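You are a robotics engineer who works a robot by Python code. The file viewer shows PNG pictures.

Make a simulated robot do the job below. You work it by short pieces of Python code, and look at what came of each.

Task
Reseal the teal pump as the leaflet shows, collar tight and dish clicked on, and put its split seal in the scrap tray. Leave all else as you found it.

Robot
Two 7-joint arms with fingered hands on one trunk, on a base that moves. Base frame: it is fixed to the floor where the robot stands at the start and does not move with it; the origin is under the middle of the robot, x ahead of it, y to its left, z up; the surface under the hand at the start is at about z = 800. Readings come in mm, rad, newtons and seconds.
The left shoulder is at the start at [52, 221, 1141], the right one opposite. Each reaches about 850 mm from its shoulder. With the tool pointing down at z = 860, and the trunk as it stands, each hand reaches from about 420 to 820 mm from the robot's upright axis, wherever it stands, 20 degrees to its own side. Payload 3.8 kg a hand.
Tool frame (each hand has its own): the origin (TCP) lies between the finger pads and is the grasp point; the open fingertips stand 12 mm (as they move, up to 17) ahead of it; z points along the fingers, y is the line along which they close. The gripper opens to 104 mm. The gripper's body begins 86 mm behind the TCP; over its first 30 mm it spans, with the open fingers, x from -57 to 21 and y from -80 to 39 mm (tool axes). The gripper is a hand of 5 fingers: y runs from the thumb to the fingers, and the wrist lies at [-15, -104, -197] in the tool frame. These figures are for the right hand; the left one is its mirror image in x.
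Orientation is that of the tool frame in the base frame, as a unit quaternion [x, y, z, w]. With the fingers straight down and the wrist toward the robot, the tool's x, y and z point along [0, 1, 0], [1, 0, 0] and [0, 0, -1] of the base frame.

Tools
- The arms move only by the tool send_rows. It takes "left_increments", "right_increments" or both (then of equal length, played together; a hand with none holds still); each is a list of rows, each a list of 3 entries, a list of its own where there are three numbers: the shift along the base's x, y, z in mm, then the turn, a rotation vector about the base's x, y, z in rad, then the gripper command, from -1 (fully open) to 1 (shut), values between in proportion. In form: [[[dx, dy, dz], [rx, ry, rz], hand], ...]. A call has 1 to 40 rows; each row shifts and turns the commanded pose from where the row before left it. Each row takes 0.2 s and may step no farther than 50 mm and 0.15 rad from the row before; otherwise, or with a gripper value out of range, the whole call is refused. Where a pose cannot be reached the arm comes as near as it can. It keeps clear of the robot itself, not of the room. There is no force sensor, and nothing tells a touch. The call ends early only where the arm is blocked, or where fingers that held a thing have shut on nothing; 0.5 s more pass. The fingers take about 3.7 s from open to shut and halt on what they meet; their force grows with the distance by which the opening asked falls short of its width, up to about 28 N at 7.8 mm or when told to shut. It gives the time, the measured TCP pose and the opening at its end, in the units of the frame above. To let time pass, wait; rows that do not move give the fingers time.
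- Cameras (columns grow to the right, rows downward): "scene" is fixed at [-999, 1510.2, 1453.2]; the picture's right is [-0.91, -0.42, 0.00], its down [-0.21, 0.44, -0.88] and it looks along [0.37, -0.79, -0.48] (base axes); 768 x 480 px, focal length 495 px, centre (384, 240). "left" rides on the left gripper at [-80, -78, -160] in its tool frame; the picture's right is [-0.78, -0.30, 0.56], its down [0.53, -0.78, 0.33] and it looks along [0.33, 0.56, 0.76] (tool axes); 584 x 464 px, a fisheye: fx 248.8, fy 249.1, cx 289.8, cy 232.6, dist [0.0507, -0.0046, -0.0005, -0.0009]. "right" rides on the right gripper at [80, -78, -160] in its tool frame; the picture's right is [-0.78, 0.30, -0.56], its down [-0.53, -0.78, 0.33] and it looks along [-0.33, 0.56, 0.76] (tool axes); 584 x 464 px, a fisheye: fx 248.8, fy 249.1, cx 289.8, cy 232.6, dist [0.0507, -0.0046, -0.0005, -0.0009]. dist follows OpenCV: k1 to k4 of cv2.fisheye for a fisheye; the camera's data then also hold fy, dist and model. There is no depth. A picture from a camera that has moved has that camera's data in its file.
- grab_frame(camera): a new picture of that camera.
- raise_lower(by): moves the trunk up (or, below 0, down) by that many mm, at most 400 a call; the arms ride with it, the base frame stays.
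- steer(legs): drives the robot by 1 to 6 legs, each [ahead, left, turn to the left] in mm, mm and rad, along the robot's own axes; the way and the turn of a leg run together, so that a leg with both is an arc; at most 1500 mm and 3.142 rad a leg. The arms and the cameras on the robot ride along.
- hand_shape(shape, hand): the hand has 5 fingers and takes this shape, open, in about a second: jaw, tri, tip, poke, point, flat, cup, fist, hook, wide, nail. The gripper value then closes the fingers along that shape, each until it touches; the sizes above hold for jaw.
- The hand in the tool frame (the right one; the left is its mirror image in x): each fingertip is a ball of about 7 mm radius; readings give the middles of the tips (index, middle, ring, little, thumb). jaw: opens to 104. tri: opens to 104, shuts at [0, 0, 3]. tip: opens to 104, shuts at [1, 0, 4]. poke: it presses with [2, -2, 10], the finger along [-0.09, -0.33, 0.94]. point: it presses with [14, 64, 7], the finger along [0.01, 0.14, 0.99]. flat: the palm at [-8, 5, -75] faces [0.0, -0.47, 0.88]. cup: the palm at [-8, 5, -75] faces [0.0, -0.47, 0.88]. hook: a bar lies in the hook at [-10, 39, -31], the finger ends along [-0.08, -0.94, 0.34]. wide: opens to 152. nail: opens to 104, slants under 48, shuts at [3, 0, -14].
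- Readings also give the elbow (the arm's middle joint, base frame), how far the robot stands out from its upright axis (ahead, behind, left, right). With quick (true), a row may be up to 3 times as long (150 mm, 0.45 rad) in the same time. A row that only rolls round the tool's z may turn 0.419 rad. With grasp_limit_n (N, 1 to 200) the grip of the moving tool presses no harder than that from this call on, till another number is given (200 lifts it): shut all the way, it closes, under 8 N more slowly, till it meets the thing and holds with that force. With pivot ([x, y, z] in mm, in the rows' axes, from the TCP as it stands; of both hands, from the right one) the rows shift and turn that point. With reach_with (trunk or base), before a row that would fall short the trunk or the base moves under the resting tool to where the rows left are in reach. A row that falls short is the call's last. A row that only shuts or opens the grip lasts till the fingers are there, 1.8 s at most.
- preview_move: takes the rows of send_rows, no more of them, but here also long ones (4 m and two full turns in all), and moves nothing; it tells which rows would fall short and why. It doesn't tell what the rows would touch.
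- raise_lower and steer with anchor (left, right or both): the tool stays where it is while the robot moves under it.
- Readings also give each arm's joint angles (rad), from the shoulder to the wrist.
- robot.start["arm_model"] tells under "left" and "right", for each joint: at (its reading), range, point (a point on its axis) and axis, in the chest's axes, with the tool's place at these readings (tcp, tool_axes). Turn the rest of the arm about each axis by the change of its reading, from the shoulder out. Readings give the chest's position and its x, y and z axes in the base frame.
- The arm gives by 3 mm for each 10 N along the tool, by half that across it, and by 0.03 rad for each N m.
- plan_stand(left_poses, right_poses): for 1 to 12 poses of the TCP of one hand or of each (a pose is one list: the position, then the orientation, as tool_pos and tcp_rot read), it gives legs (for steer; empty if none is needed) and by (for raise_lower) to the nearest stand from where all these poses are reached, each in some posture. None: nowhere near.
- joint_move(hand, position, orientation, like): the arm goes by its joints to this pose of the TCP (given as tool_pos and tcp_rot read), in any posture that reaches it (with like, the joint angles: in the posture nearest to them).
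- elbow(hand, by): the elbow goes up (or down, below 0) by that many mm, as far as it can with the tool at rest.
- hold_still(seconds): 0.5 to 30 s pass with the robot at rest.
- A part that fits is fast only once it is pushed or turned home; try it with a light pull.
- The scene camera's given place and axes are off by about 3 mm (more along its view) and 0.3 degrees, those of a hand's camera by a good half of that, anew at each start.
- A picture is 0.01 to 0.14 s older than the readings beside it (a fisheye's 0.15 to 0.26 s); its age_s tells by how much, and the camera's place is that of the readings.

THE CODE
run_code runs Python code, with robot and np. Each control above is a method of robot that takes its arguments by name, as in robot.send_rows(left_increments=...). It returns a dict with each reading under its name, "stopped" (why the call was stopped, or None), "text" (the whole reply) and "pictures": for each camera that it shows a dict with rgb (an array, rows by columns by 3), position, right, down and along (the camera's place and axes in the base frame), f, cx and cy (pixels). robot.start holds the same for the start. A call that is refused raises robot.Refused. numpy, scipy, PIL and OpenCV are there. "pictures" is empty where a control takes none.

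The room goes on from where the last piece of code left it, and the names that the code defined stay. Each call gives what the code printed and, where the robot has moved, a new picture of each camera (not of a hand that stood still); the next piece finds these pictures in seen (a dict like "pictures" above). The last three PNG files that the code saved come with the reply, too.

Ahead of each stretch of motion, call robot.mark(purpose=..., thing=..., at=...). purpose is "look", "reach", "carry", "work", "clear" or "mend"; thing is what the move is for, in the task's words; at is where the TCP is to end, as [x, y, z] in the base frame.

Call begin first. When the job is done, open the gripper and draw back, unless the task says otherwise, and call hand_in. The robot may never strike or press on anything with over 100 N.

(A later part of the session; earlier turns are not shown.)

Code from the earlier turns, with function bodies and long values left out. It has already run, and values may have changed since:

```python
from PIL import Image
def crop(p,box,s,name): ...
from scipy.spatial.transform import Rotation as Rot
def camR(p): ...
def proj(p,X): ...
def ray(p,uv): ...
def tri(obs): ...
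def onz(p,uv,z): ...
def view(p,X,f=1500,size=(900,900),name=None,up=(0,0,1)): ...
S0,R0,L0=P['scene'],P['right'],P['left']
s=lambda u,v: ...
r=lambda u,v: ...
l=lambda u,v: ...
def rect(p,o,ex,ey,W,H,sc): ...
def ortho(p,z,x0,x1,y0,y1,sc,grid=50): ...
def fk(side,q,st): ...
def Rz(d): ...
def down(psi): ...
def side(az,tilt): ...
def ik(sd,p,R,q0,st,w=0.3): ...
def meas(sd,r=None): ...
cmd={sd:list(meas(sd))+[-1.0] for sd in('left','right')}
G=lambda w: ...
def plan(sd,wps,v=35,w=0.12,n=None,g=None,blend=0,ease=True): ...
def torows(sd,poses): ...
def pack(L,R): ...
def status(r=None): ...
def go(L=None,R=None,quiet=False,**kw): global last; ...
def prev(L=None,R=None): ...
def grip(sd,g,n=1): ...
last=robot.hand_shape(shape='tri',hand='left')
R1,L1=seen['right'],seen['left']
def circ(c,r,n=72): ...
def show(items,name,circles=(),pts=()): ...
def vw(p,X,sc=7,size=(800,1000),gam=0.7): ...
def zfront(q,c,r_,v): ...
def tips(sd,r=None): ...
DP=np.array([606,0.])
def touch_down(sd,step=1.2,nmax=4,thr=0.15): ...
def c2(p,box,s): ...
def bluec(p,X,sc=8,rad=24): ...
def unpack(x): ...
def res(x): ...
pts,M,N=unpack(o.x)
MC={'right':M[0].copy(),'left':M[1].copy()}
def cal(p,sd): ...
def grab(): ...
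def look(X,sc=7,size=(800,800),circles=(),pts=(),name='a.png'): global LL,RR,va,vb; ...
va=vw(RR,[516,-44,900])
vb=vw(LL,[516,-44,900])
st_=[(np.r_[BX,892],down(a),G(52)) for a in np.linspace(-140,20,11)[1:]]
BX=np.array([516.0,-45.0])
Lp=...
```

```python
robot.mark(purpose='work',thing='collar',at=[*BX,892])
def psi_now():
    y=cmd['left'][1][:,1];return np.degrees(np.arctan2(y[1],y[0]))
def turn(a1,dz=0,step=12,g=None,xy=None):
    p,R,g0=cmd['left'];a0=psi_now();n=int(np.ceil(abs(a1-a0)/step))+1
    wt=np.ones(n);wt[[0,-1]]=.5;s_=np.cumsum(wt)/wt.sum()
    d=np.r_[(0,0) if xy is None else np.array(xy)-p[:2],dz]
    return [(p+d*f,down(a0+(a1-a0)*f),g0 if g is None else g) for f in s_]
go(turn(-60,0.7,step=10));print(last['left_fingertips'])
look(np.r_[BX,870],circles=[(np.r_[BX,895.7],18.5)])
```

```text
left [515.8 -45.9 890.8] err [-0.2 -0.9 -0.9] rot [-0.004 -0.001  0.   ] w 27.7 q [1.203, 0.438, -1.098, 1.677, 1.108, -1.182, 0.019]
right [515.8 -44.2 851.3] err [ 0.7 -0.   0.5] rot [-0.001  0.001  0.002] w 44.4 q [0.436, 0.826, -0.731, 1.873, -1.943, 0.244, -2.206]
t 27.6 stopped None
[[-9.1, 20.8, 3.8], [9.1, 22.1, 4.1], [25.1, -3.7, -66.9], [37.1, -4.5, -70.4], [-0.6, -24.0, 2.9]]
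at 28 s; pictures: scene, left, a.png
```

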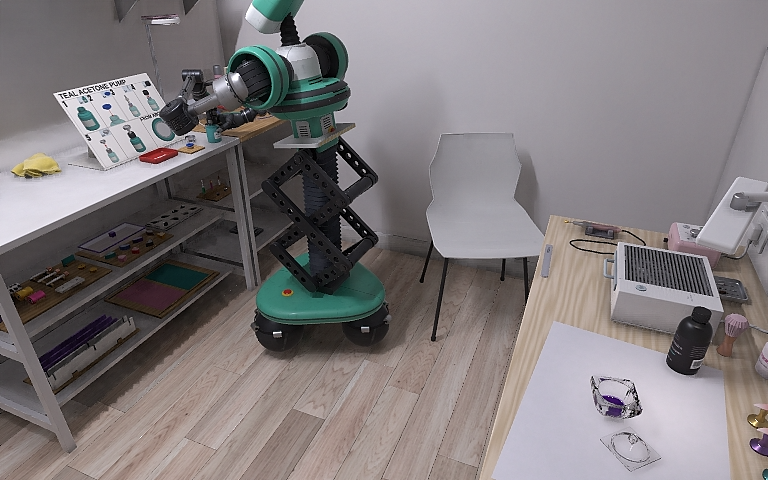

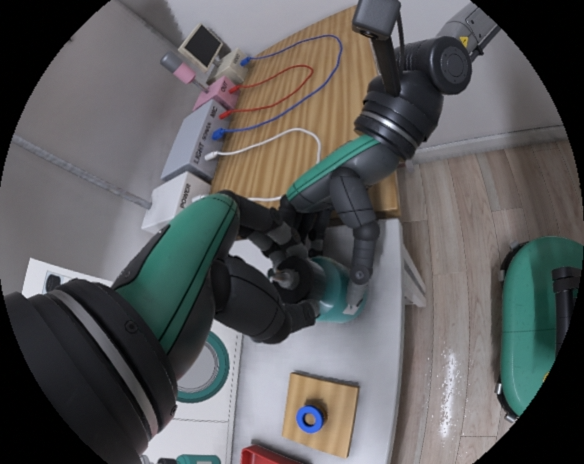

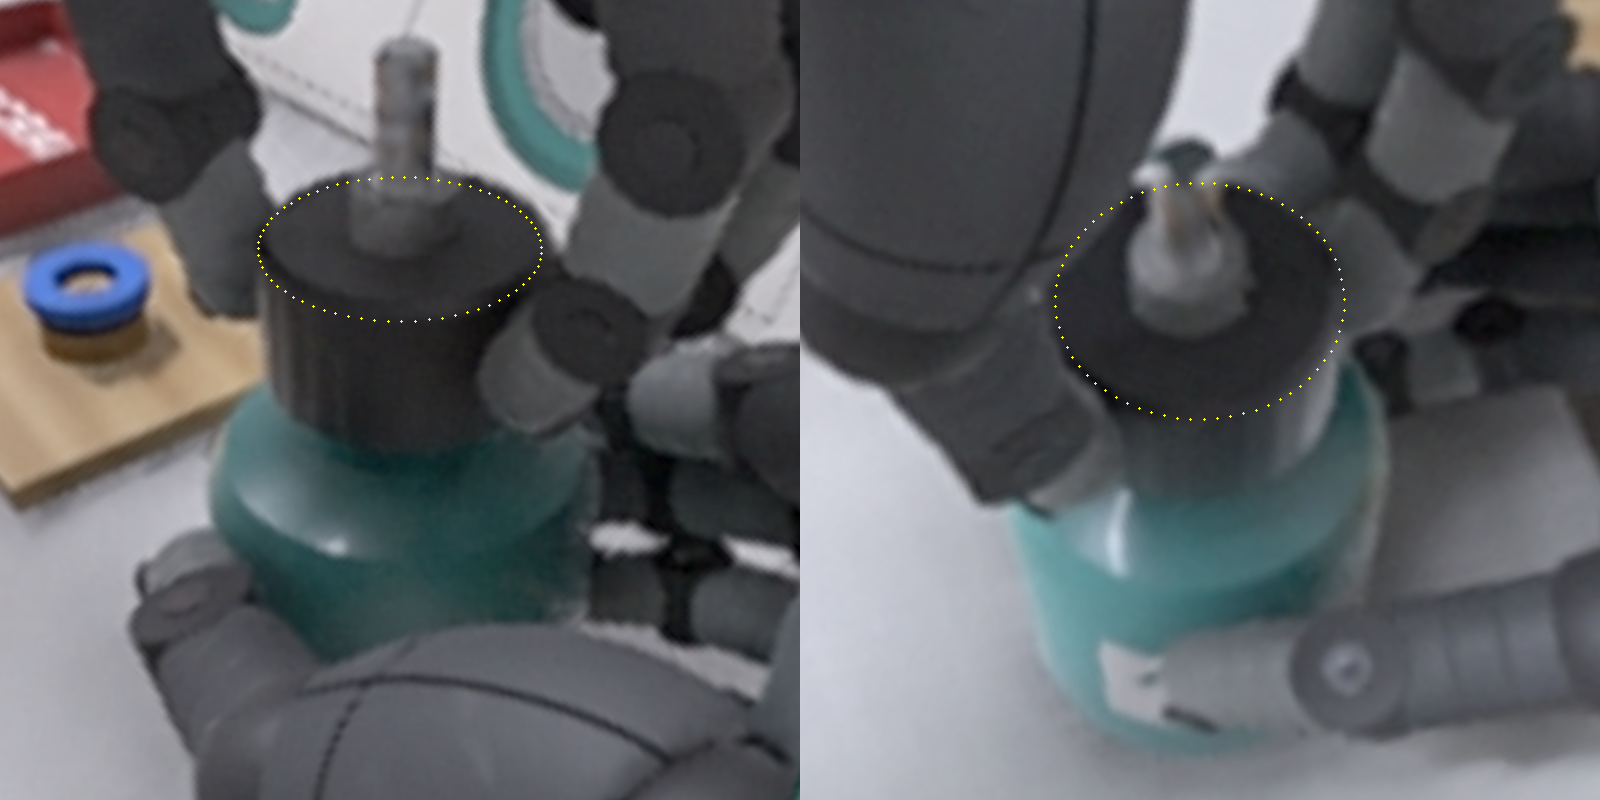

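```python
go(turn(20,0.8,step=13));print(last['left_fingertips'])
look(np.r_[BX,890],sc=9,circles=[(np.r_[BX,895.7],18.5)])
```

```text
left [517.7 -44.7 892.4] err [ 1.7  0.3 -0.1] rot [-0.006 -0.001  0.004] w 27.6 q [1.215, 0.15, -1.203, 1.653, 0.401, -1.869, 1.487]
right [515.4 -44.2 851.2] err [ 0.3 -0.   0.4] rot [-0.002  0.     0.001] w 44.3 q [0.435, 0.826, -0.731, 1.874, -1.944, 0.243, -2.208]
t 29.7 stopped None
[[-9.1, 20.8, 3.8], [9.1, 22.1, 4.1], [25.1, -3.7, -66.9], [37.1, -4.5, -70.4], [-0.4, -25.0, 2.7]]
at 30 s; pictures: scene, left, a.png
```

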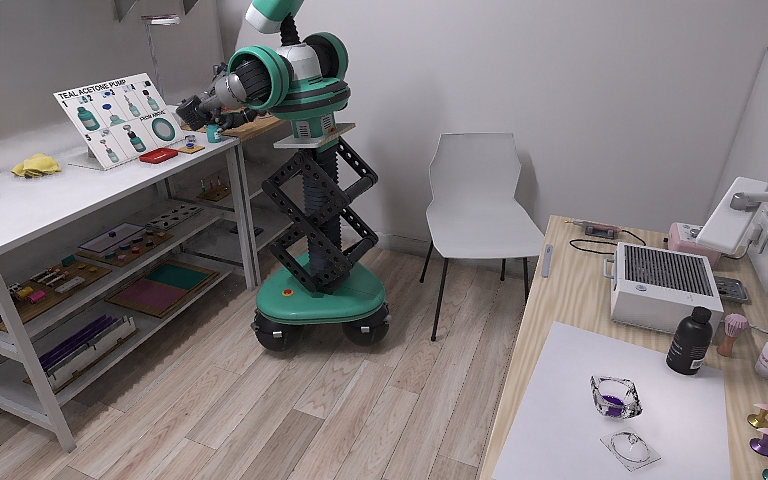

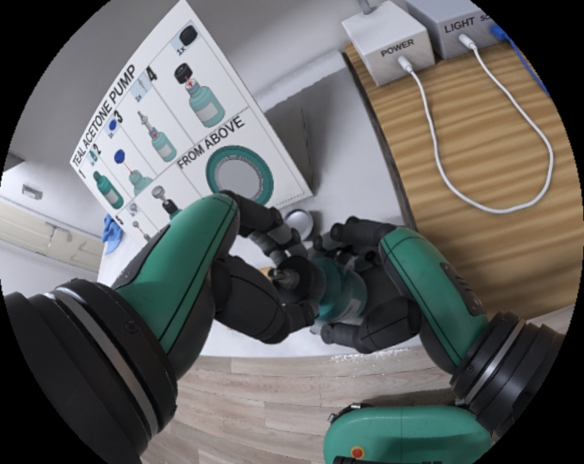

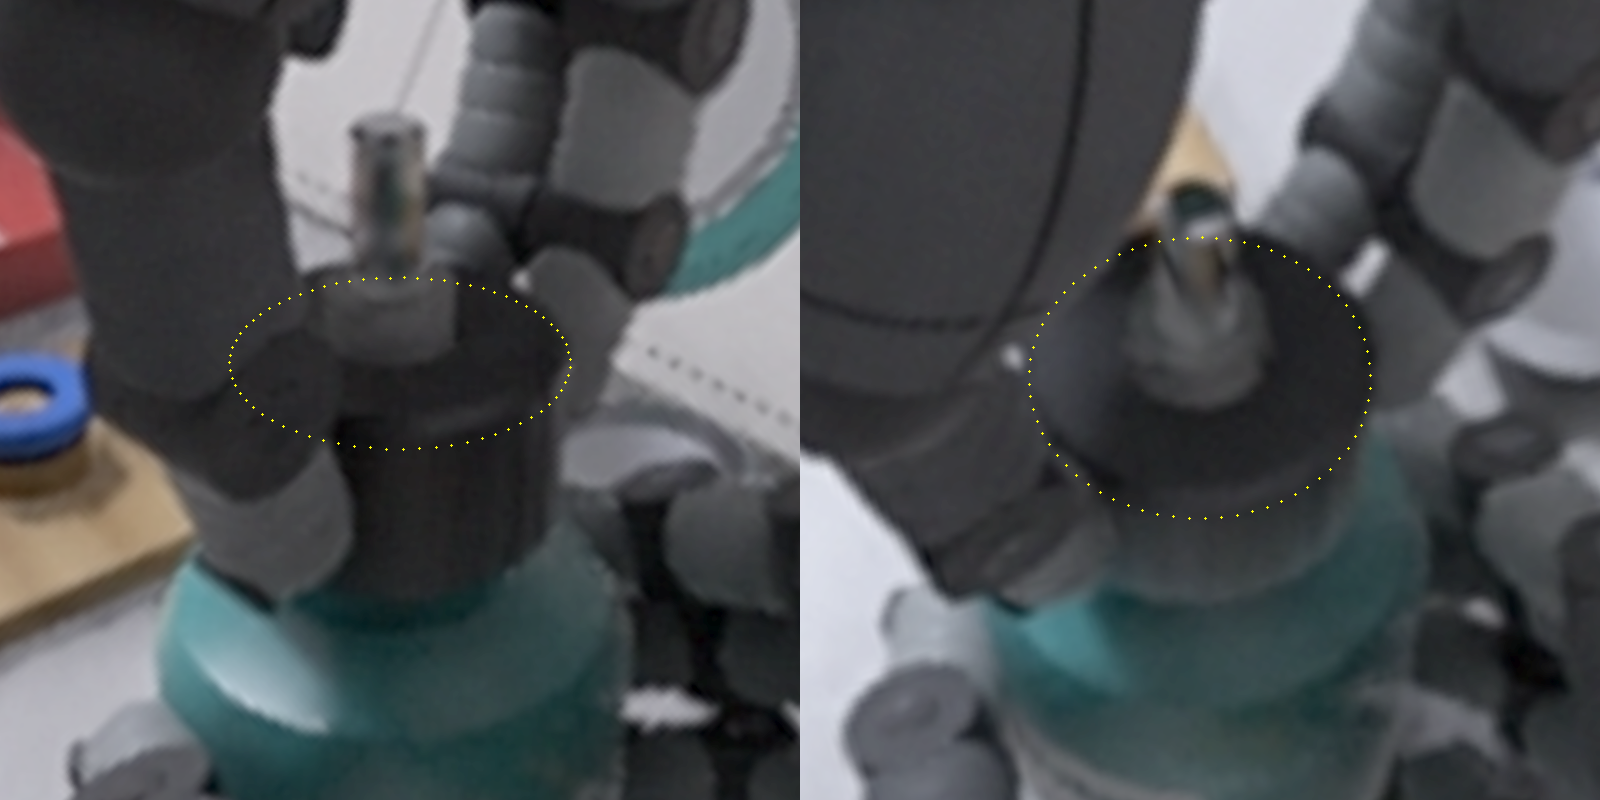

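```python
go(grip('left',G(50)),quiet=True)
go(turn(-140,0.3,step=20),quiet=True)
go(grip('left',1.0),quiet=True);print(last['left_fingertips'])
go(turn(20,2.5,step=14));print(last['left_fingertips'])
look(np.r_[BX,890],sc=9,circles=[(np.r_[BX,895.7],18.5)])
```

```text
[[-9.0, 21.1, 4.3], [9.9, 21.0, 4.3], [25.8, -6.9, -61.8], [35.8, -6.6, -67.3], [-0.2, -23.5, 3.4]]
left [515.5 -45.1 893.8] err [-0.5 -0.1 -1.5] rot [-0.003 -0.005  0.006] w 24.9 q [1.276, 0.169, -1.26, 1.662, 0.471, -1.854, 1.541]
right [514.6 -45.6 850.4] err [-0.5 -1.4 -0.4] rot [-0.    -0.002  0.001] w 44.2 q [0.435, 0.827, -0.731, 1.876, -1.941, 0.241, -2.208]
t 38.5 stopped None
[[-10.0, 21.5, 4.5], [8.5, 21.2, 3.8], [24.4, -4.6, -65.8], [37.7, -5.9, -70.1], [-0.5, -23.8, 3.2]]
at 38 s; pictures: scene, a.png
```

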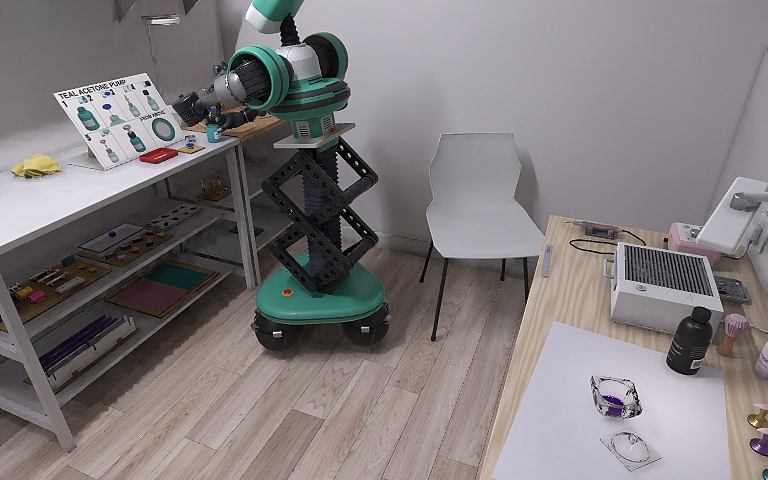

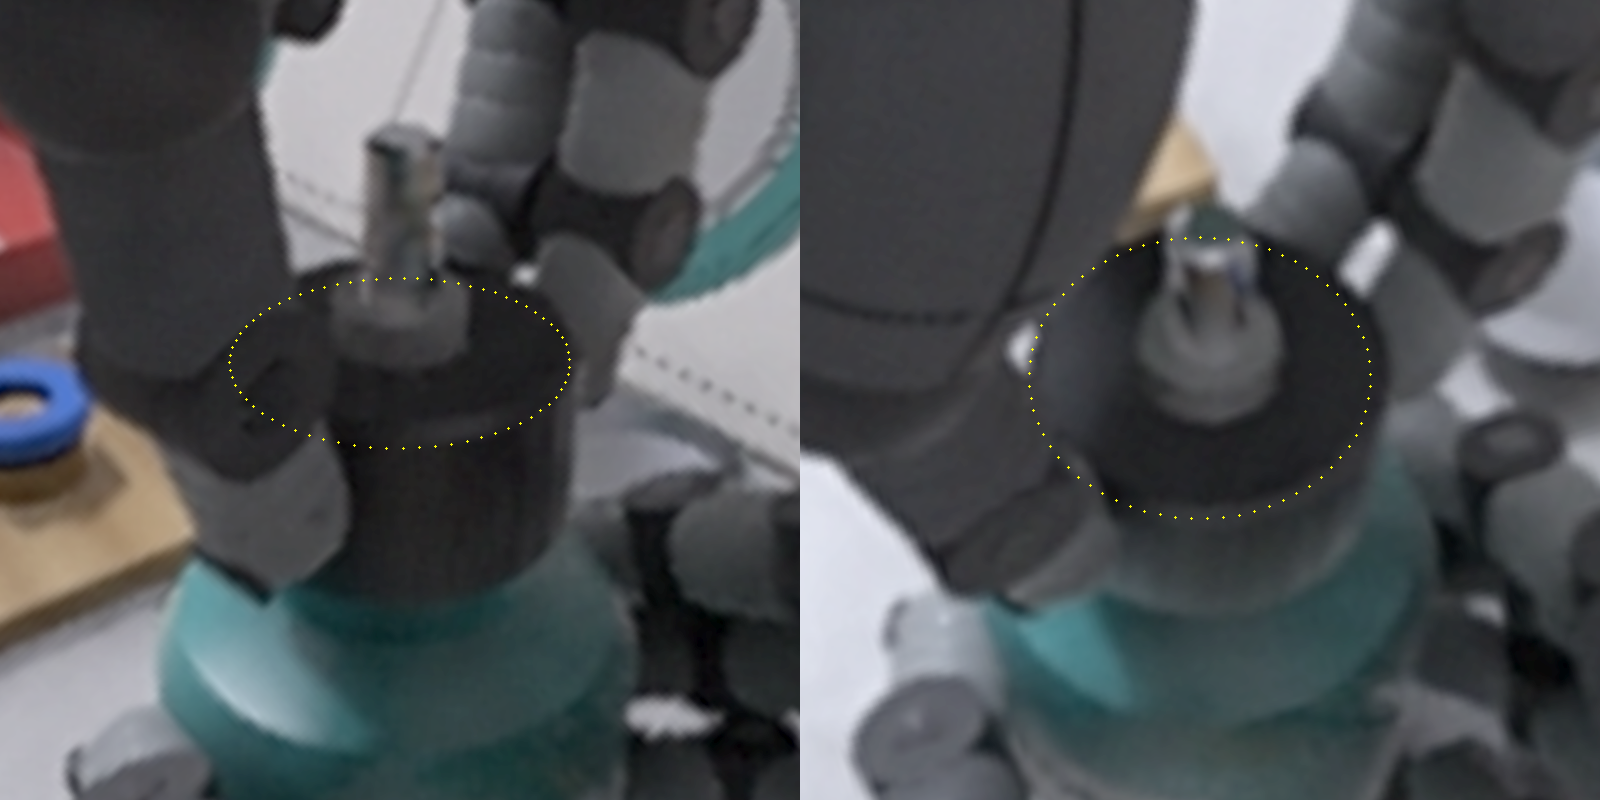

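```python
Ra=RR;La=LL
p0,Rl,g=cmd['left']
go([(p0+[0,0,dz],Rl,g) for dz in(2,4)]);print(last['left_fingertips'])
RR,LL=grab()
def cmpim(ps,box=(205,185,325,320),s=6,name='a.png',gam=.55): Image.fromarray((255*(np.hstack([c2(p,box,s) for p in ps])/255.)**gam).astype(np.uint8)).save(name)
cmpim([Ra,RR])
```

```text
left [515.4 -45.  895.4] err [-0.6  0.  -3.9] rot [ 0.002 -0.001  0.002] w 24.9 q [1.319, 0.178, -1.297, 1.658, 0.524, -1.843, 1.567]
right [515.4 -44.8 853.8] err [ 0.3 -0.6  3. ] rot [ 0.002 -0.002  0.001] w 44.2 q [0.435, 0.827, -0.73, 1.878, -1.941, 0.241, -2.208]
t 39.2 stopped None
[[-10.0, 21.5, 4.5], [8.5, 21.2, 3.8], [24.4, -4.6, -65.8], [37.7, -5.9, -70.1], [-0.5, -23.8, 3.2]]
at 39 s; pictures: scene, a.png
```

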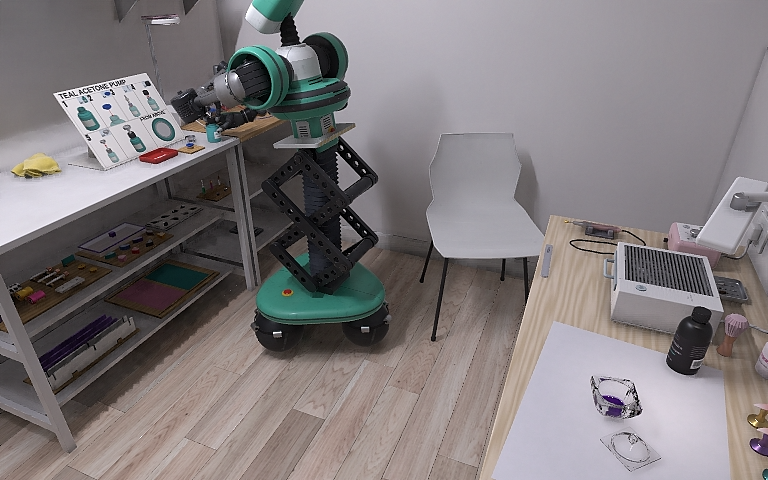

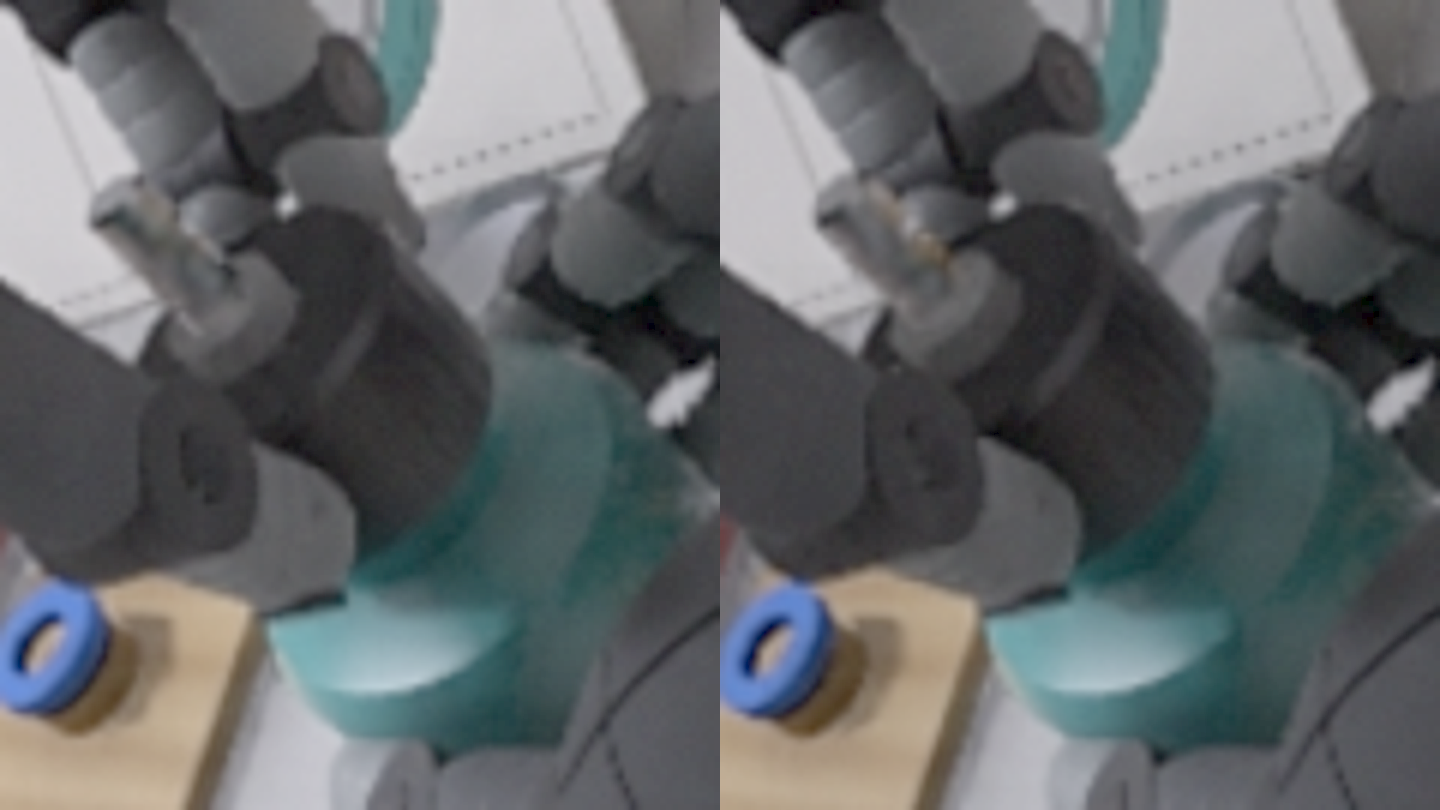

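```python
p0,Rl,g=cmd['left']
go([(p0-[0,0,5],Rl,g)]+[(p0-[0,0,5],Rl,G(50))],quiet=True)
go(turn(-140,0,step=20),quiet=True)
go(grip('left',1.0));print(last['left_fingertips'])
go(turn(-50,3.5,step=13));print(last['left_fingertips'],cmd['left'][0])
RR,LL=grab();cmpim([Ra,RR])
```

```text
left [516.3 -44.4 893.5] err [ 0.3  0.6 -0.8] rot [-0.001 -0.002  0.004] w 29.2 q [1.459, 0.033, -1.182, 0.806, 1.768, -1.735, -1.655]
right [516.5 -45.2 851.8] err [ 1.4 -1.   1. ] rot [-0.002  0.     0.001] w 44.2 q [0.433, 0.824, -0.731, 1.873, -1.946, 0.243, -2.208]
t 44.9 stopped None
[[-9.3, 21.7, 3.9], [9.2, 22.1, 4.6], [25.1, -7.4, -59.5], [36.8, -8.2, -65.1], [-0.2, -23.7, 2.8]]
left [517.5 -44.8 895.6] err [ 1.5  0.2 -2.2] rot [ 0.004 -0.001  0.002] w 25.3 q [1.363, 0.49, -1.293, 1.731, 1.072, -1.105, 0.335]
right [516.1 -44.6 852.1] err [ 1.  -0.4  1.3] rot [ 0.001 -0.001  0.002] w 44.2 q [0.436, 0.826, -0.733, 1.873, -1.939, 0.241, -2.21]
t 47.0 stopped None
[[-9.3, 21.7, 3.9], [9.3, 21.0, 3.7], [24.9, -3.9, -65.5], [36.5, -5.5, -71.0], [0.7, -24.0, 3.0]] [516.  -45.  897.8]
at 47 s; pictures: scene, left, a.png
```

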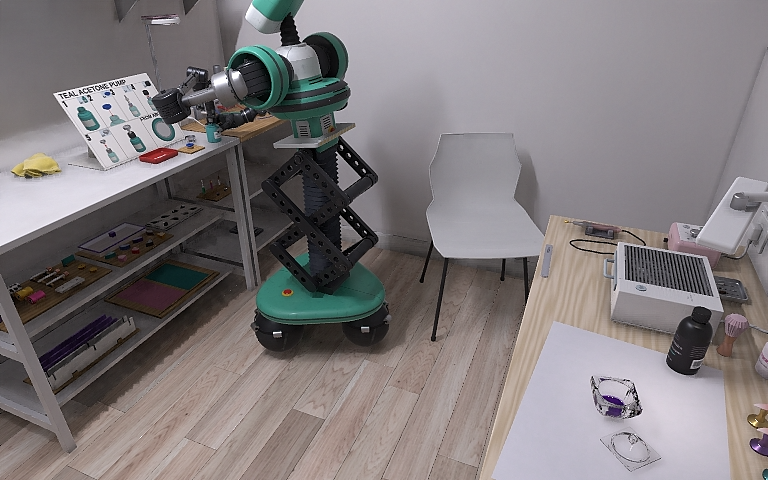

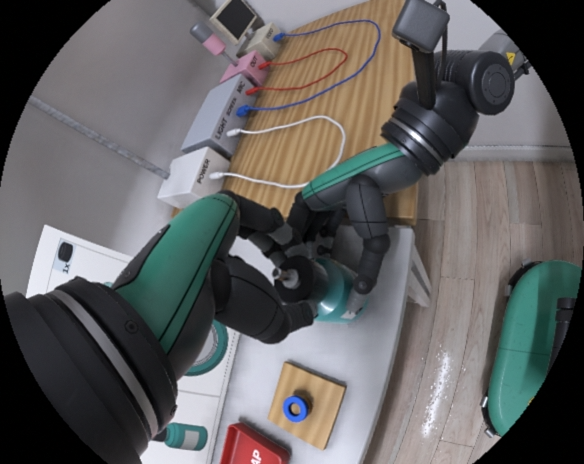

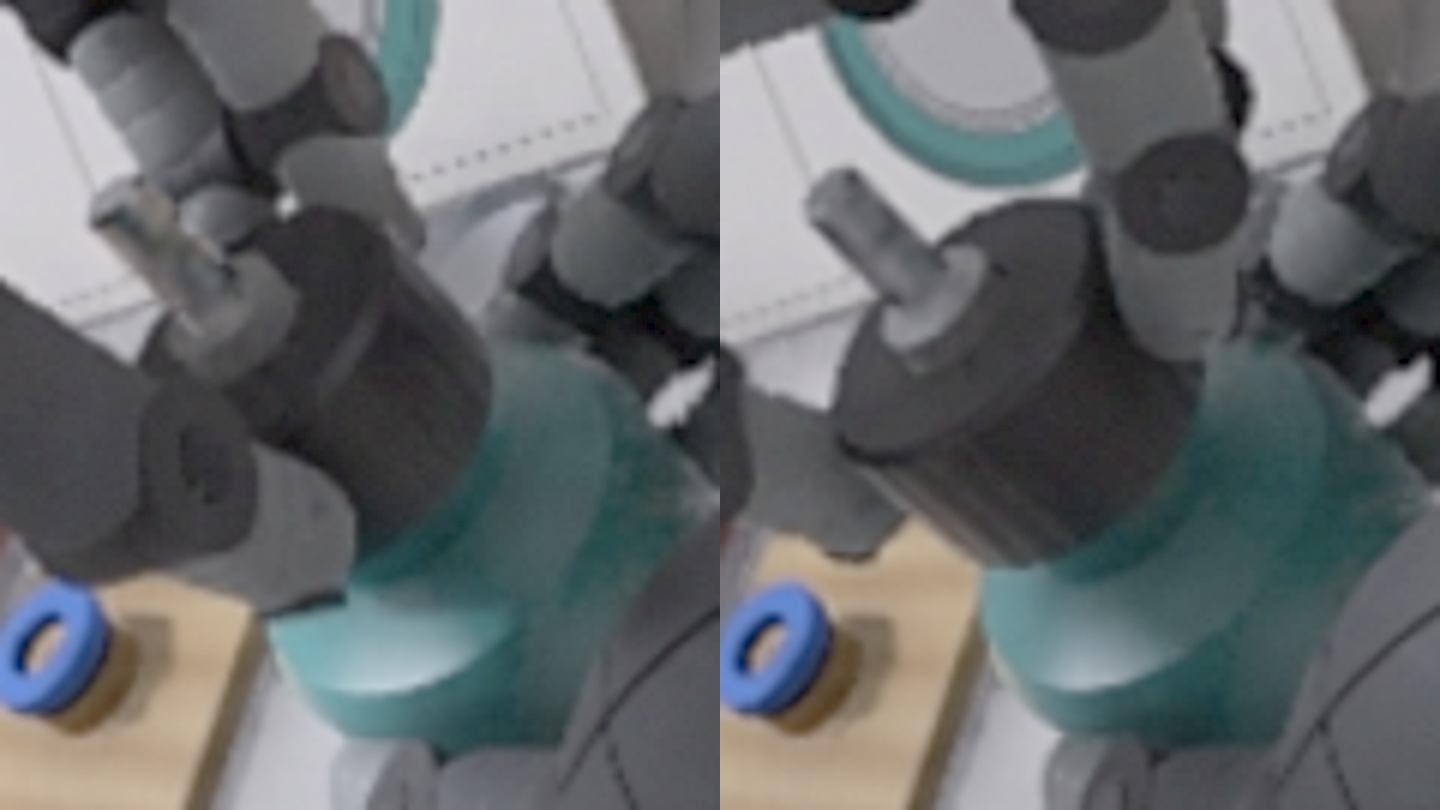

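```python
Ra=RR
go(turn(20,0.8,step=13));print(last['left_fingertips'],cmd['left'][0])
RR,LL=grab();cmpim([Ra,RR])
```

```text
left [515.9 -44.8 896.7] err [-0.1  0.2 -1.9] rot [-0.002 -0.003  0.006] w 25.3 q [1.354, 0.188, -1.332, 1.66, 0.562, -1.824, 1.602]
right [514.3 -45.6 851.1] err [-0.8 -1.4  0.3] rot [-0.    -0.002  0.001] w 44.1 q [0.435, 0.826, -0.73, 1.876, -1.944, 0.243, -2.206]
t 48.7 stopped None
[[-8.2, 20.0, 3.9], [10.3, 21.3, 4.3], [24.9, -3.9, -65.5], [36.5, -5.5, -71.0], [-0.2, -23.5, 3.4]] [516.  -45.  898.6]
at 49 s; pictures: scene, left, a.png
```

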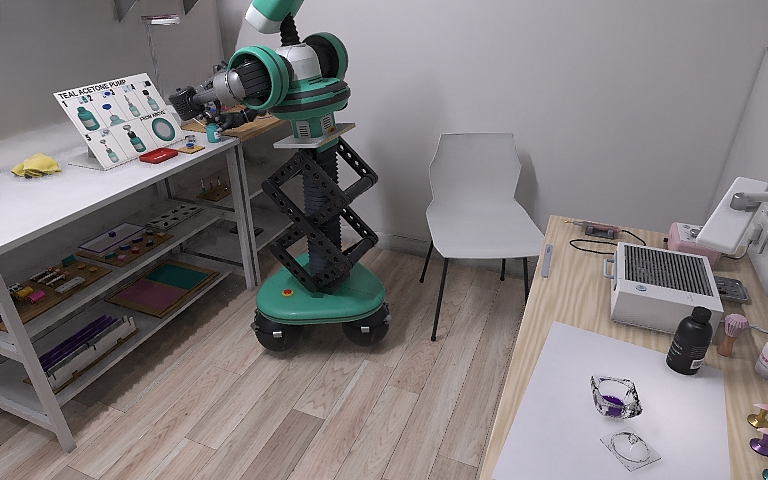

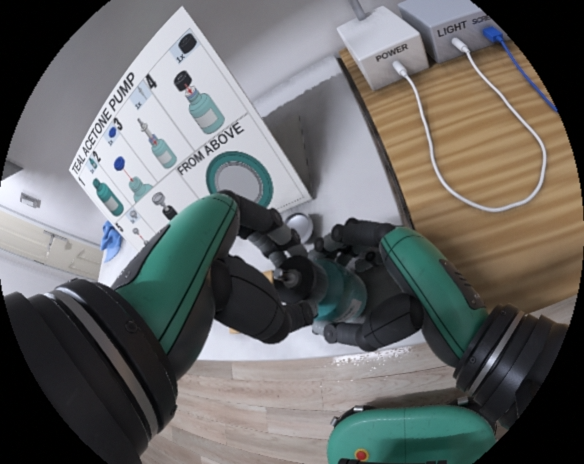

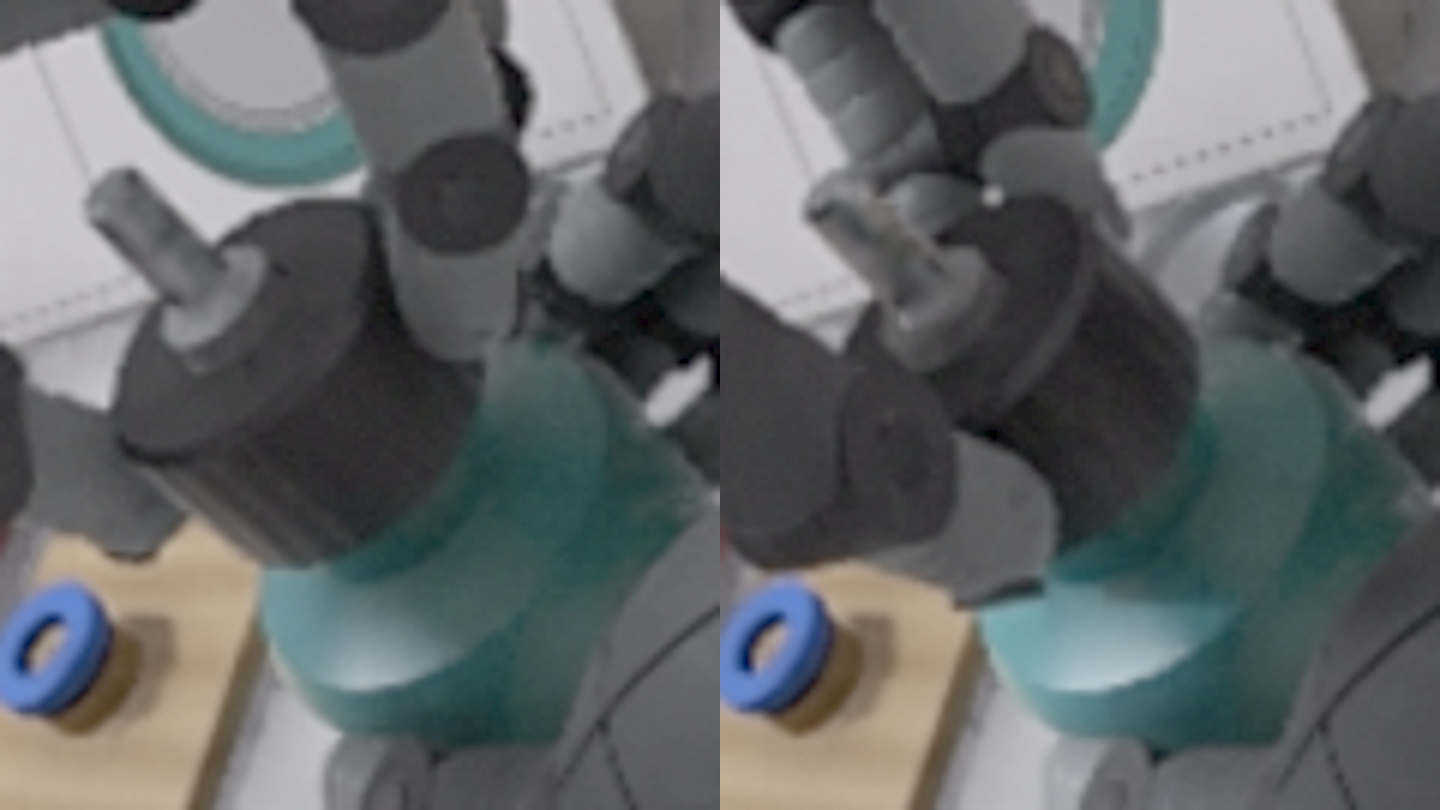

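```python
Ra=RR
p0,Rl,g=cmd['left']
go([(p0+[0,0,3],Rl,g)]);print(last['left_fingertips'])
RR,LL=grab();cmpim([Ra,RR])
```

```text
left [514.7 -45.4 898.7] err [-1.3 -0.4 -2.9] rot [-0.001 -0.002  0.004] w 25.1 q [1.358, 0.188, -1.33, 1.658, 0.565, -1.826, 1.597]
right [515.1 -45.7 853.4] err [ 0.  -1.5  2.6] rot [ 0.002 -0.002  0.001] w 44.1 q [0.435, 0.827, -0.73, 1.878, -1.944, 0.243, -2.206]
t 49.2 stopped None
[[-8.2, 20.0, 3.9], [10.3, 21.3, 4.3], [24.9, -3.9, -65.5], [36.5, -5.5, -71.0], [-0.2, -23.5, 3.4]]
at 49 s; pictures: scene, a.png
```

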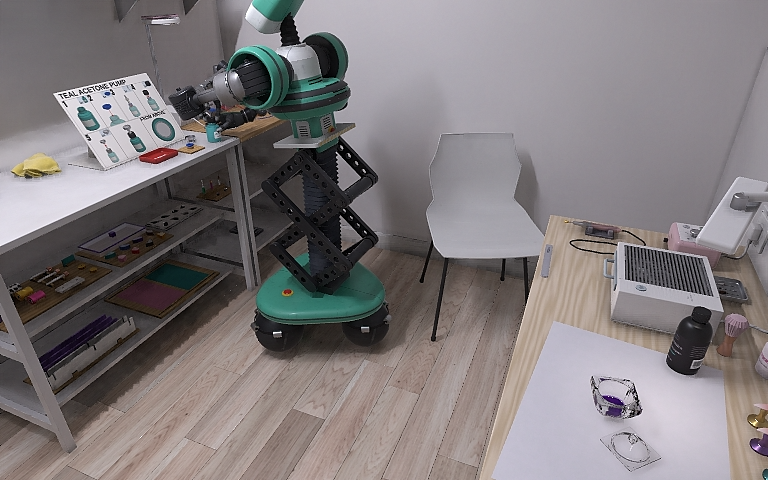

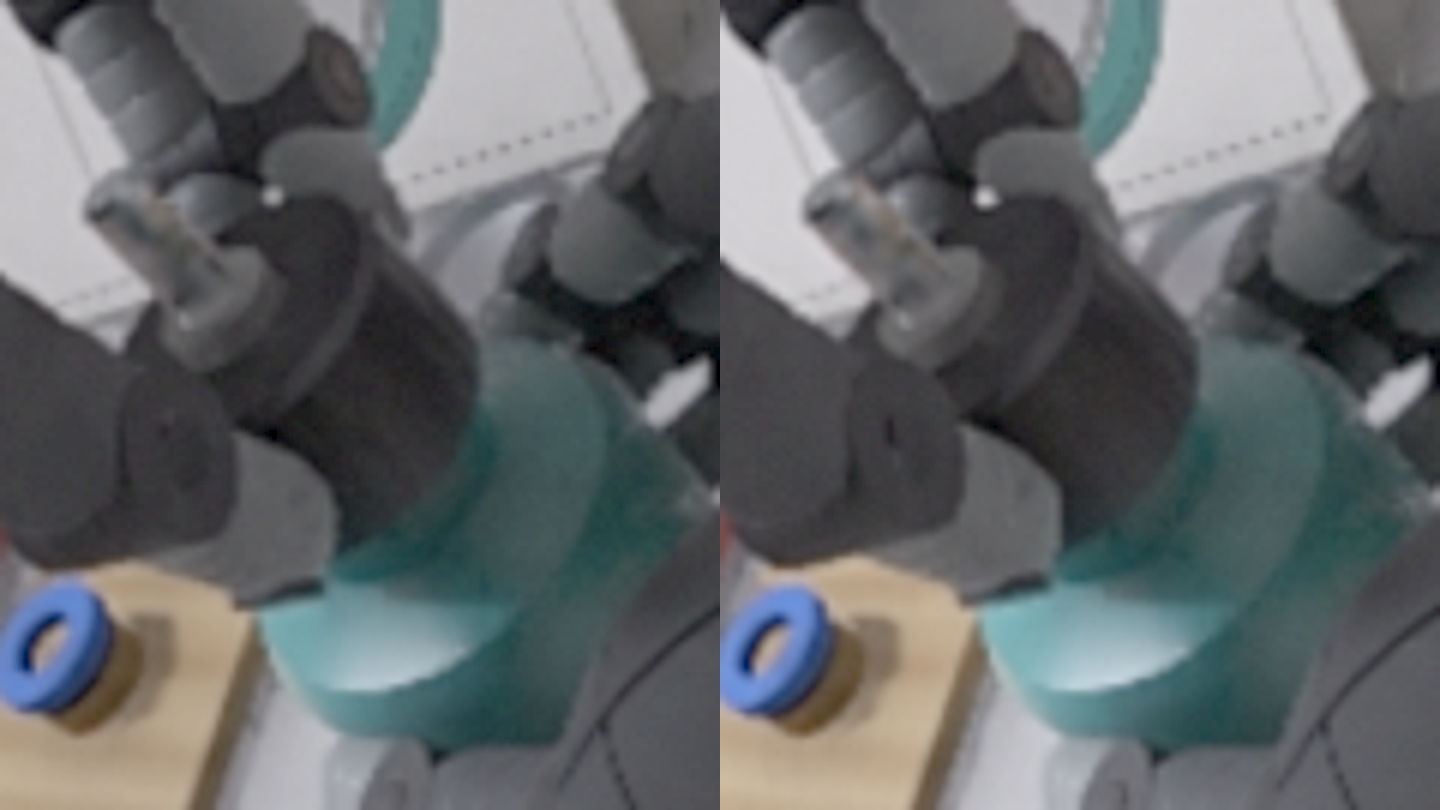

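```python
Ra=RR
p0,Rl,g=cmd['left']
go([(p0-[0,0,5.6],Rl,g)]+[(p0-[0,0,5.6],Rl,G(50))],quiet=True)
go(turn(-140,0,step=20),quiet=True)
go(grip('left',1.0));print(last['left_fingertips'])
go(turn(-55,4.5,step=13));print(last['left_fingertips'],cmd['left'][0])
RR,LL=grab();cmpim([Ra,RR])
```

```text
left [516.  -45.  894.4] err [ 0.   0.  -1.6] rot [0.003 0.001 0.004] w 27.0 q [1.484, 0.04, -1.236, 0.805, 1.819, -1.717, -1.66]
right [515.8 -45.3 851.7] err [ 0.7 -1.1  0.9] rot [-0.001 -0.003  0.002] w 44.1 q [0.435, 0.824, -0.731, 1.871, -1.944, 0.241, -2.208]
t 54.9 stopped None
[[-9.2, 21.5, 4.0], [10.0, 20.3, 4.3], [24.9, -6.9, -59.8], [36.2, -8.3, -65.6], [-0.7, -23.4, 2.5]]
left [515.6 -44.2 898.1] err [-0.4  0.8 -2.4] rot [ 0.003 -0.001  0.005] w 24.5 q [1.401, 0.503, -1.323, 1.712, 1.164, -1.066, 0.23]
right [514.7 -44.2 851.8] err [-0.4 -0.   1. ] rot [-0.    -0.002  0.001] w 44.1 q [0.435, 0.824, -0.726, 1.88, -1.951, 0.248, -2.201]
t 56.9 stopped None
[[-9.3, 19.6, 3.6], [8.9, 20.6, 4.2], [25.0, -4.6, -65.9], [36.8, -5.5, -69.7], [-0.5, -24.5, 2.9]] [516.  -45.  900.5]
at 57 s; pictures: scene, left, a.png
```

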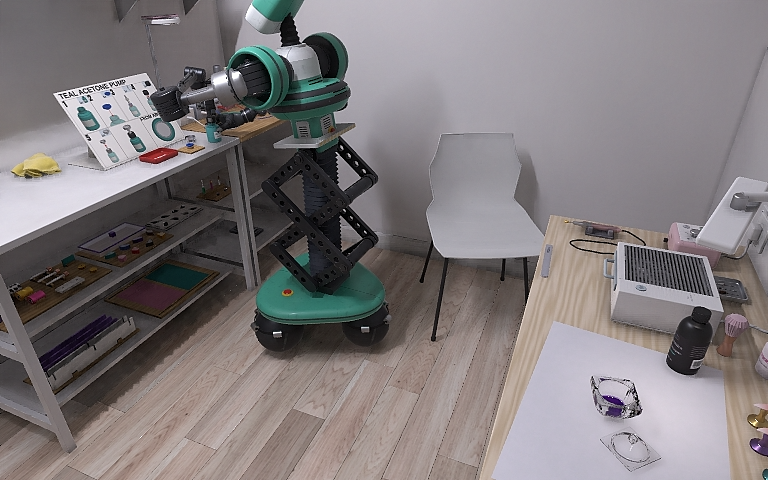

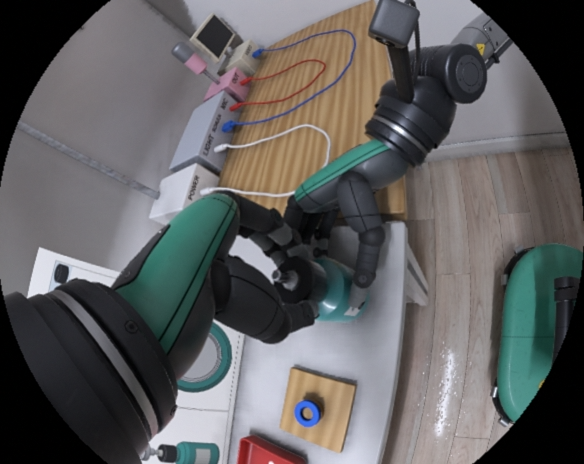

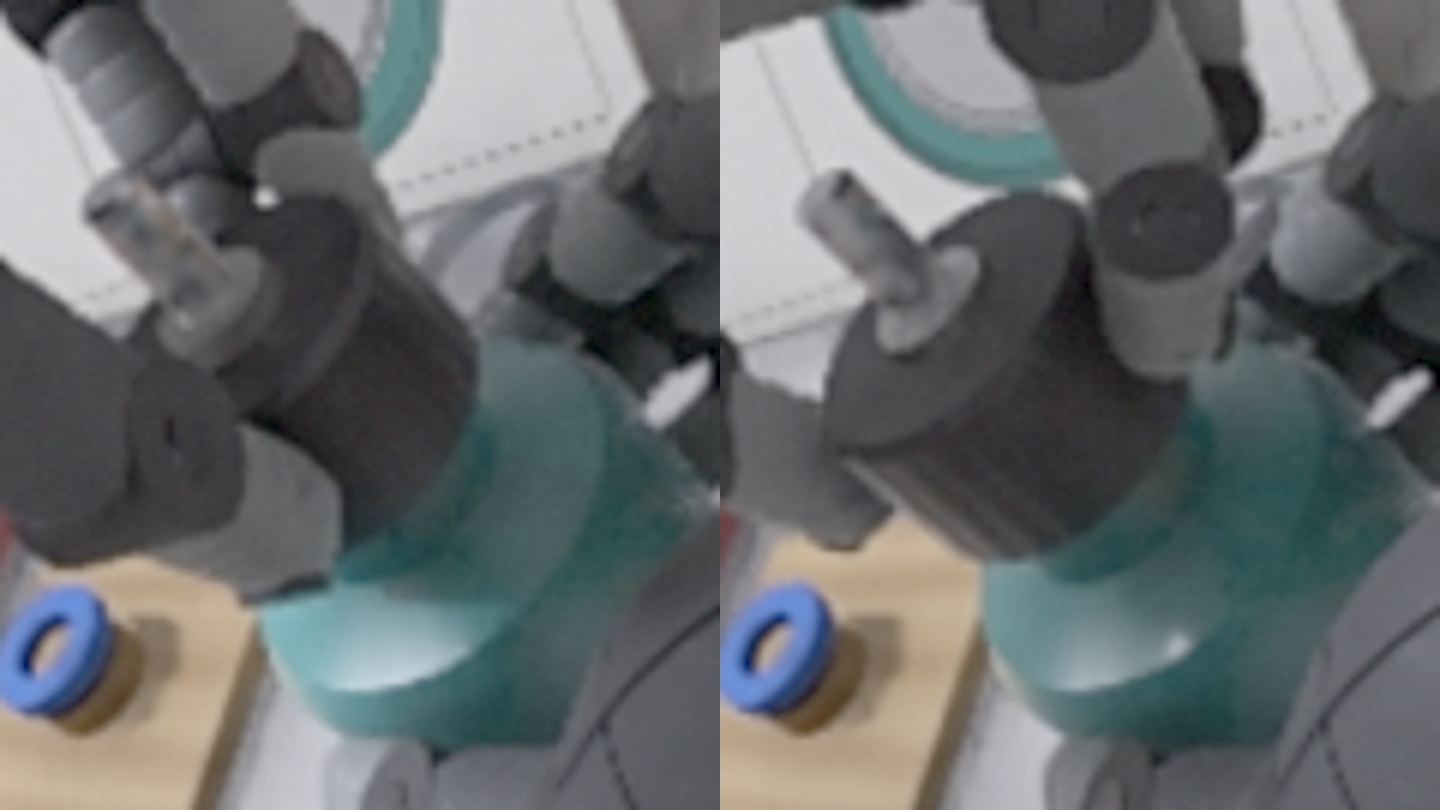

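```python
Ra=RR
go(turn(20,2.0,step=13));print(last['left_fingertips'],cmd['left'][0])
RR,LL=grab();cmpim([Ra,RR])
```

```text
left [517.4 -43.9 899.9] err [ 1.4  1.1 -2.6] rot [0.    0.    0.002] w 24.1 q [1.391, 0.195, -1.361, 1.656, 0.604, -1.81, 1.616]
right [515.4 -43.7 853.7] err [0.3 0.5 2.9] rot [-0.    -0.004 -0.   ] w 43.4 q [0.436, 0.826, -0.731, 1.876, -1.943, 0.241, -2.208]
t 58.6 stopped None
[[-9.7, 20.9, 4.4], [8.9, 20.6, 4.2], [25.0, -4.6, -65.9], [36.8, -5.5, -69.7], [-0.1, -24.0, 3.1]] [516.  -45.  902.5]
at 59 s; pictures: scene, left, a.png
```

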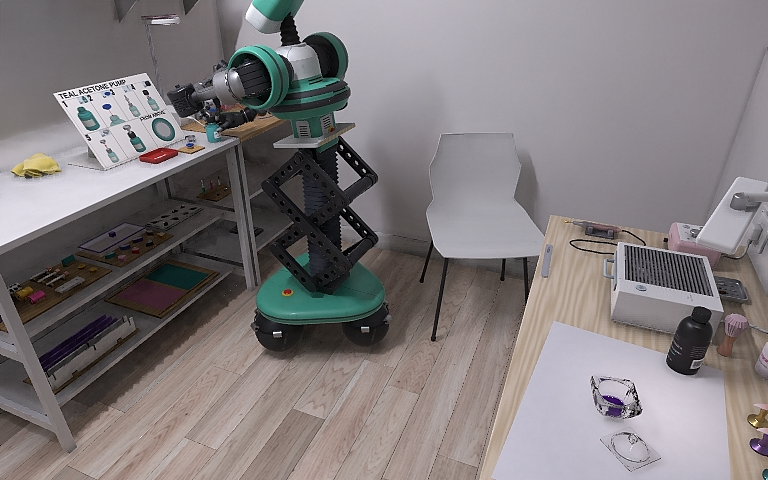

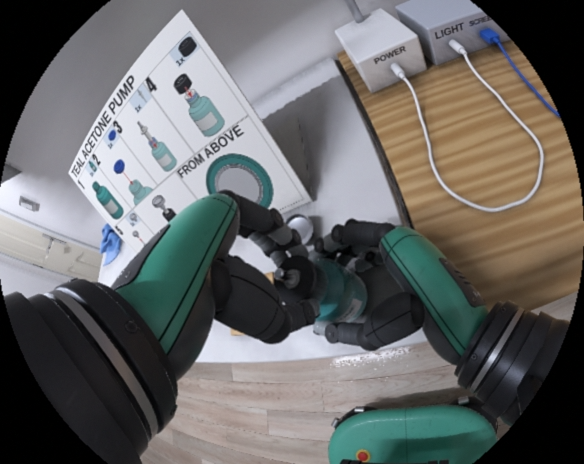

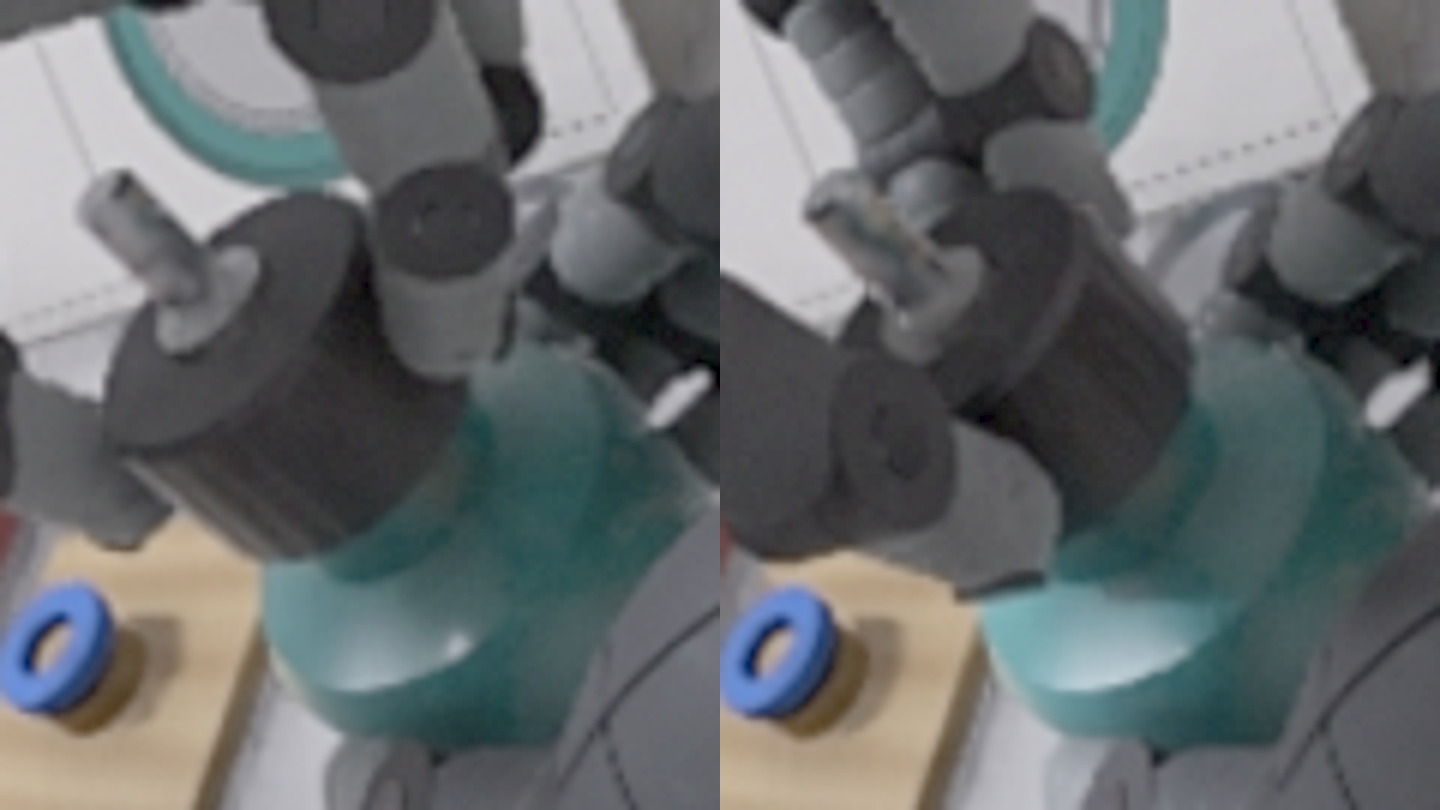

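```python
Ra=RR
p0,Rl,g=cmd['left']
go([(p0-[0,0,4.8],Rl,g)]+[(p0-[0,0,4.8],Rl,G(50))],quiet=True)
go(turn(-140,0,step=20),quiet=True)
go(grip('left',1.0));print(last['left_fingertips'])
go(turn(-40,4.8,step=13));print(last['left_fingertips'],cmd['left'][0])
RR,LL=grab();cmpim([Ra,RR])
```

```text
left [515.  -44.2 896.8] err [-1.   0.8 -0.9] rot [-0.005 -0.002  0.002] w 28.7 q [1.485, 0.045, -1.236, 0.813, 1.824, -1.716, -1.656]
right [515.7 -44.3 852.1] err [ 0.6 -0.1  1.3] rot [-0.003 -0.003  0.   ] w 43.8 q [0.436, 0.826, -0.733, 1.873, -1.943, 0.241, -2.21]
t 64.2 stopped None
[[-9.8, 21.2, 3.4], [10.4, 21.8, 4.0], [24.1, -6.7, -60.7], [36.1, -8.0, -65.8], [-0.3, -24.1, 1.5]]
left [516.5 -44.6 902.6] err [0.5 0.4 0.1] rot [-0.007  0.001  0.003] w 27.9 q [1.443, 0.499, -1.386, 1.775, 0.991, -1.117, 0.616]
right [515.6 -44.1 852.1] err [0.5 0.1 1.3] rot [-0.003 -0.003  0.   ] w 43.8 q [0.436, 0.824, -0.735, 1.871, -1.939, 0.239, -2.211]
t 66.4 stopped None
[[-8.5, 21.6, 3.7], [9.4, 21.3, 3.8], [25.0, -4.9, -64.5], [37.4, -5.1, -70.3], [-0.8, -22.4, 1.8]] [516.  -45.  902.5]
at 66 s; pictures: scene, left, a.png
```

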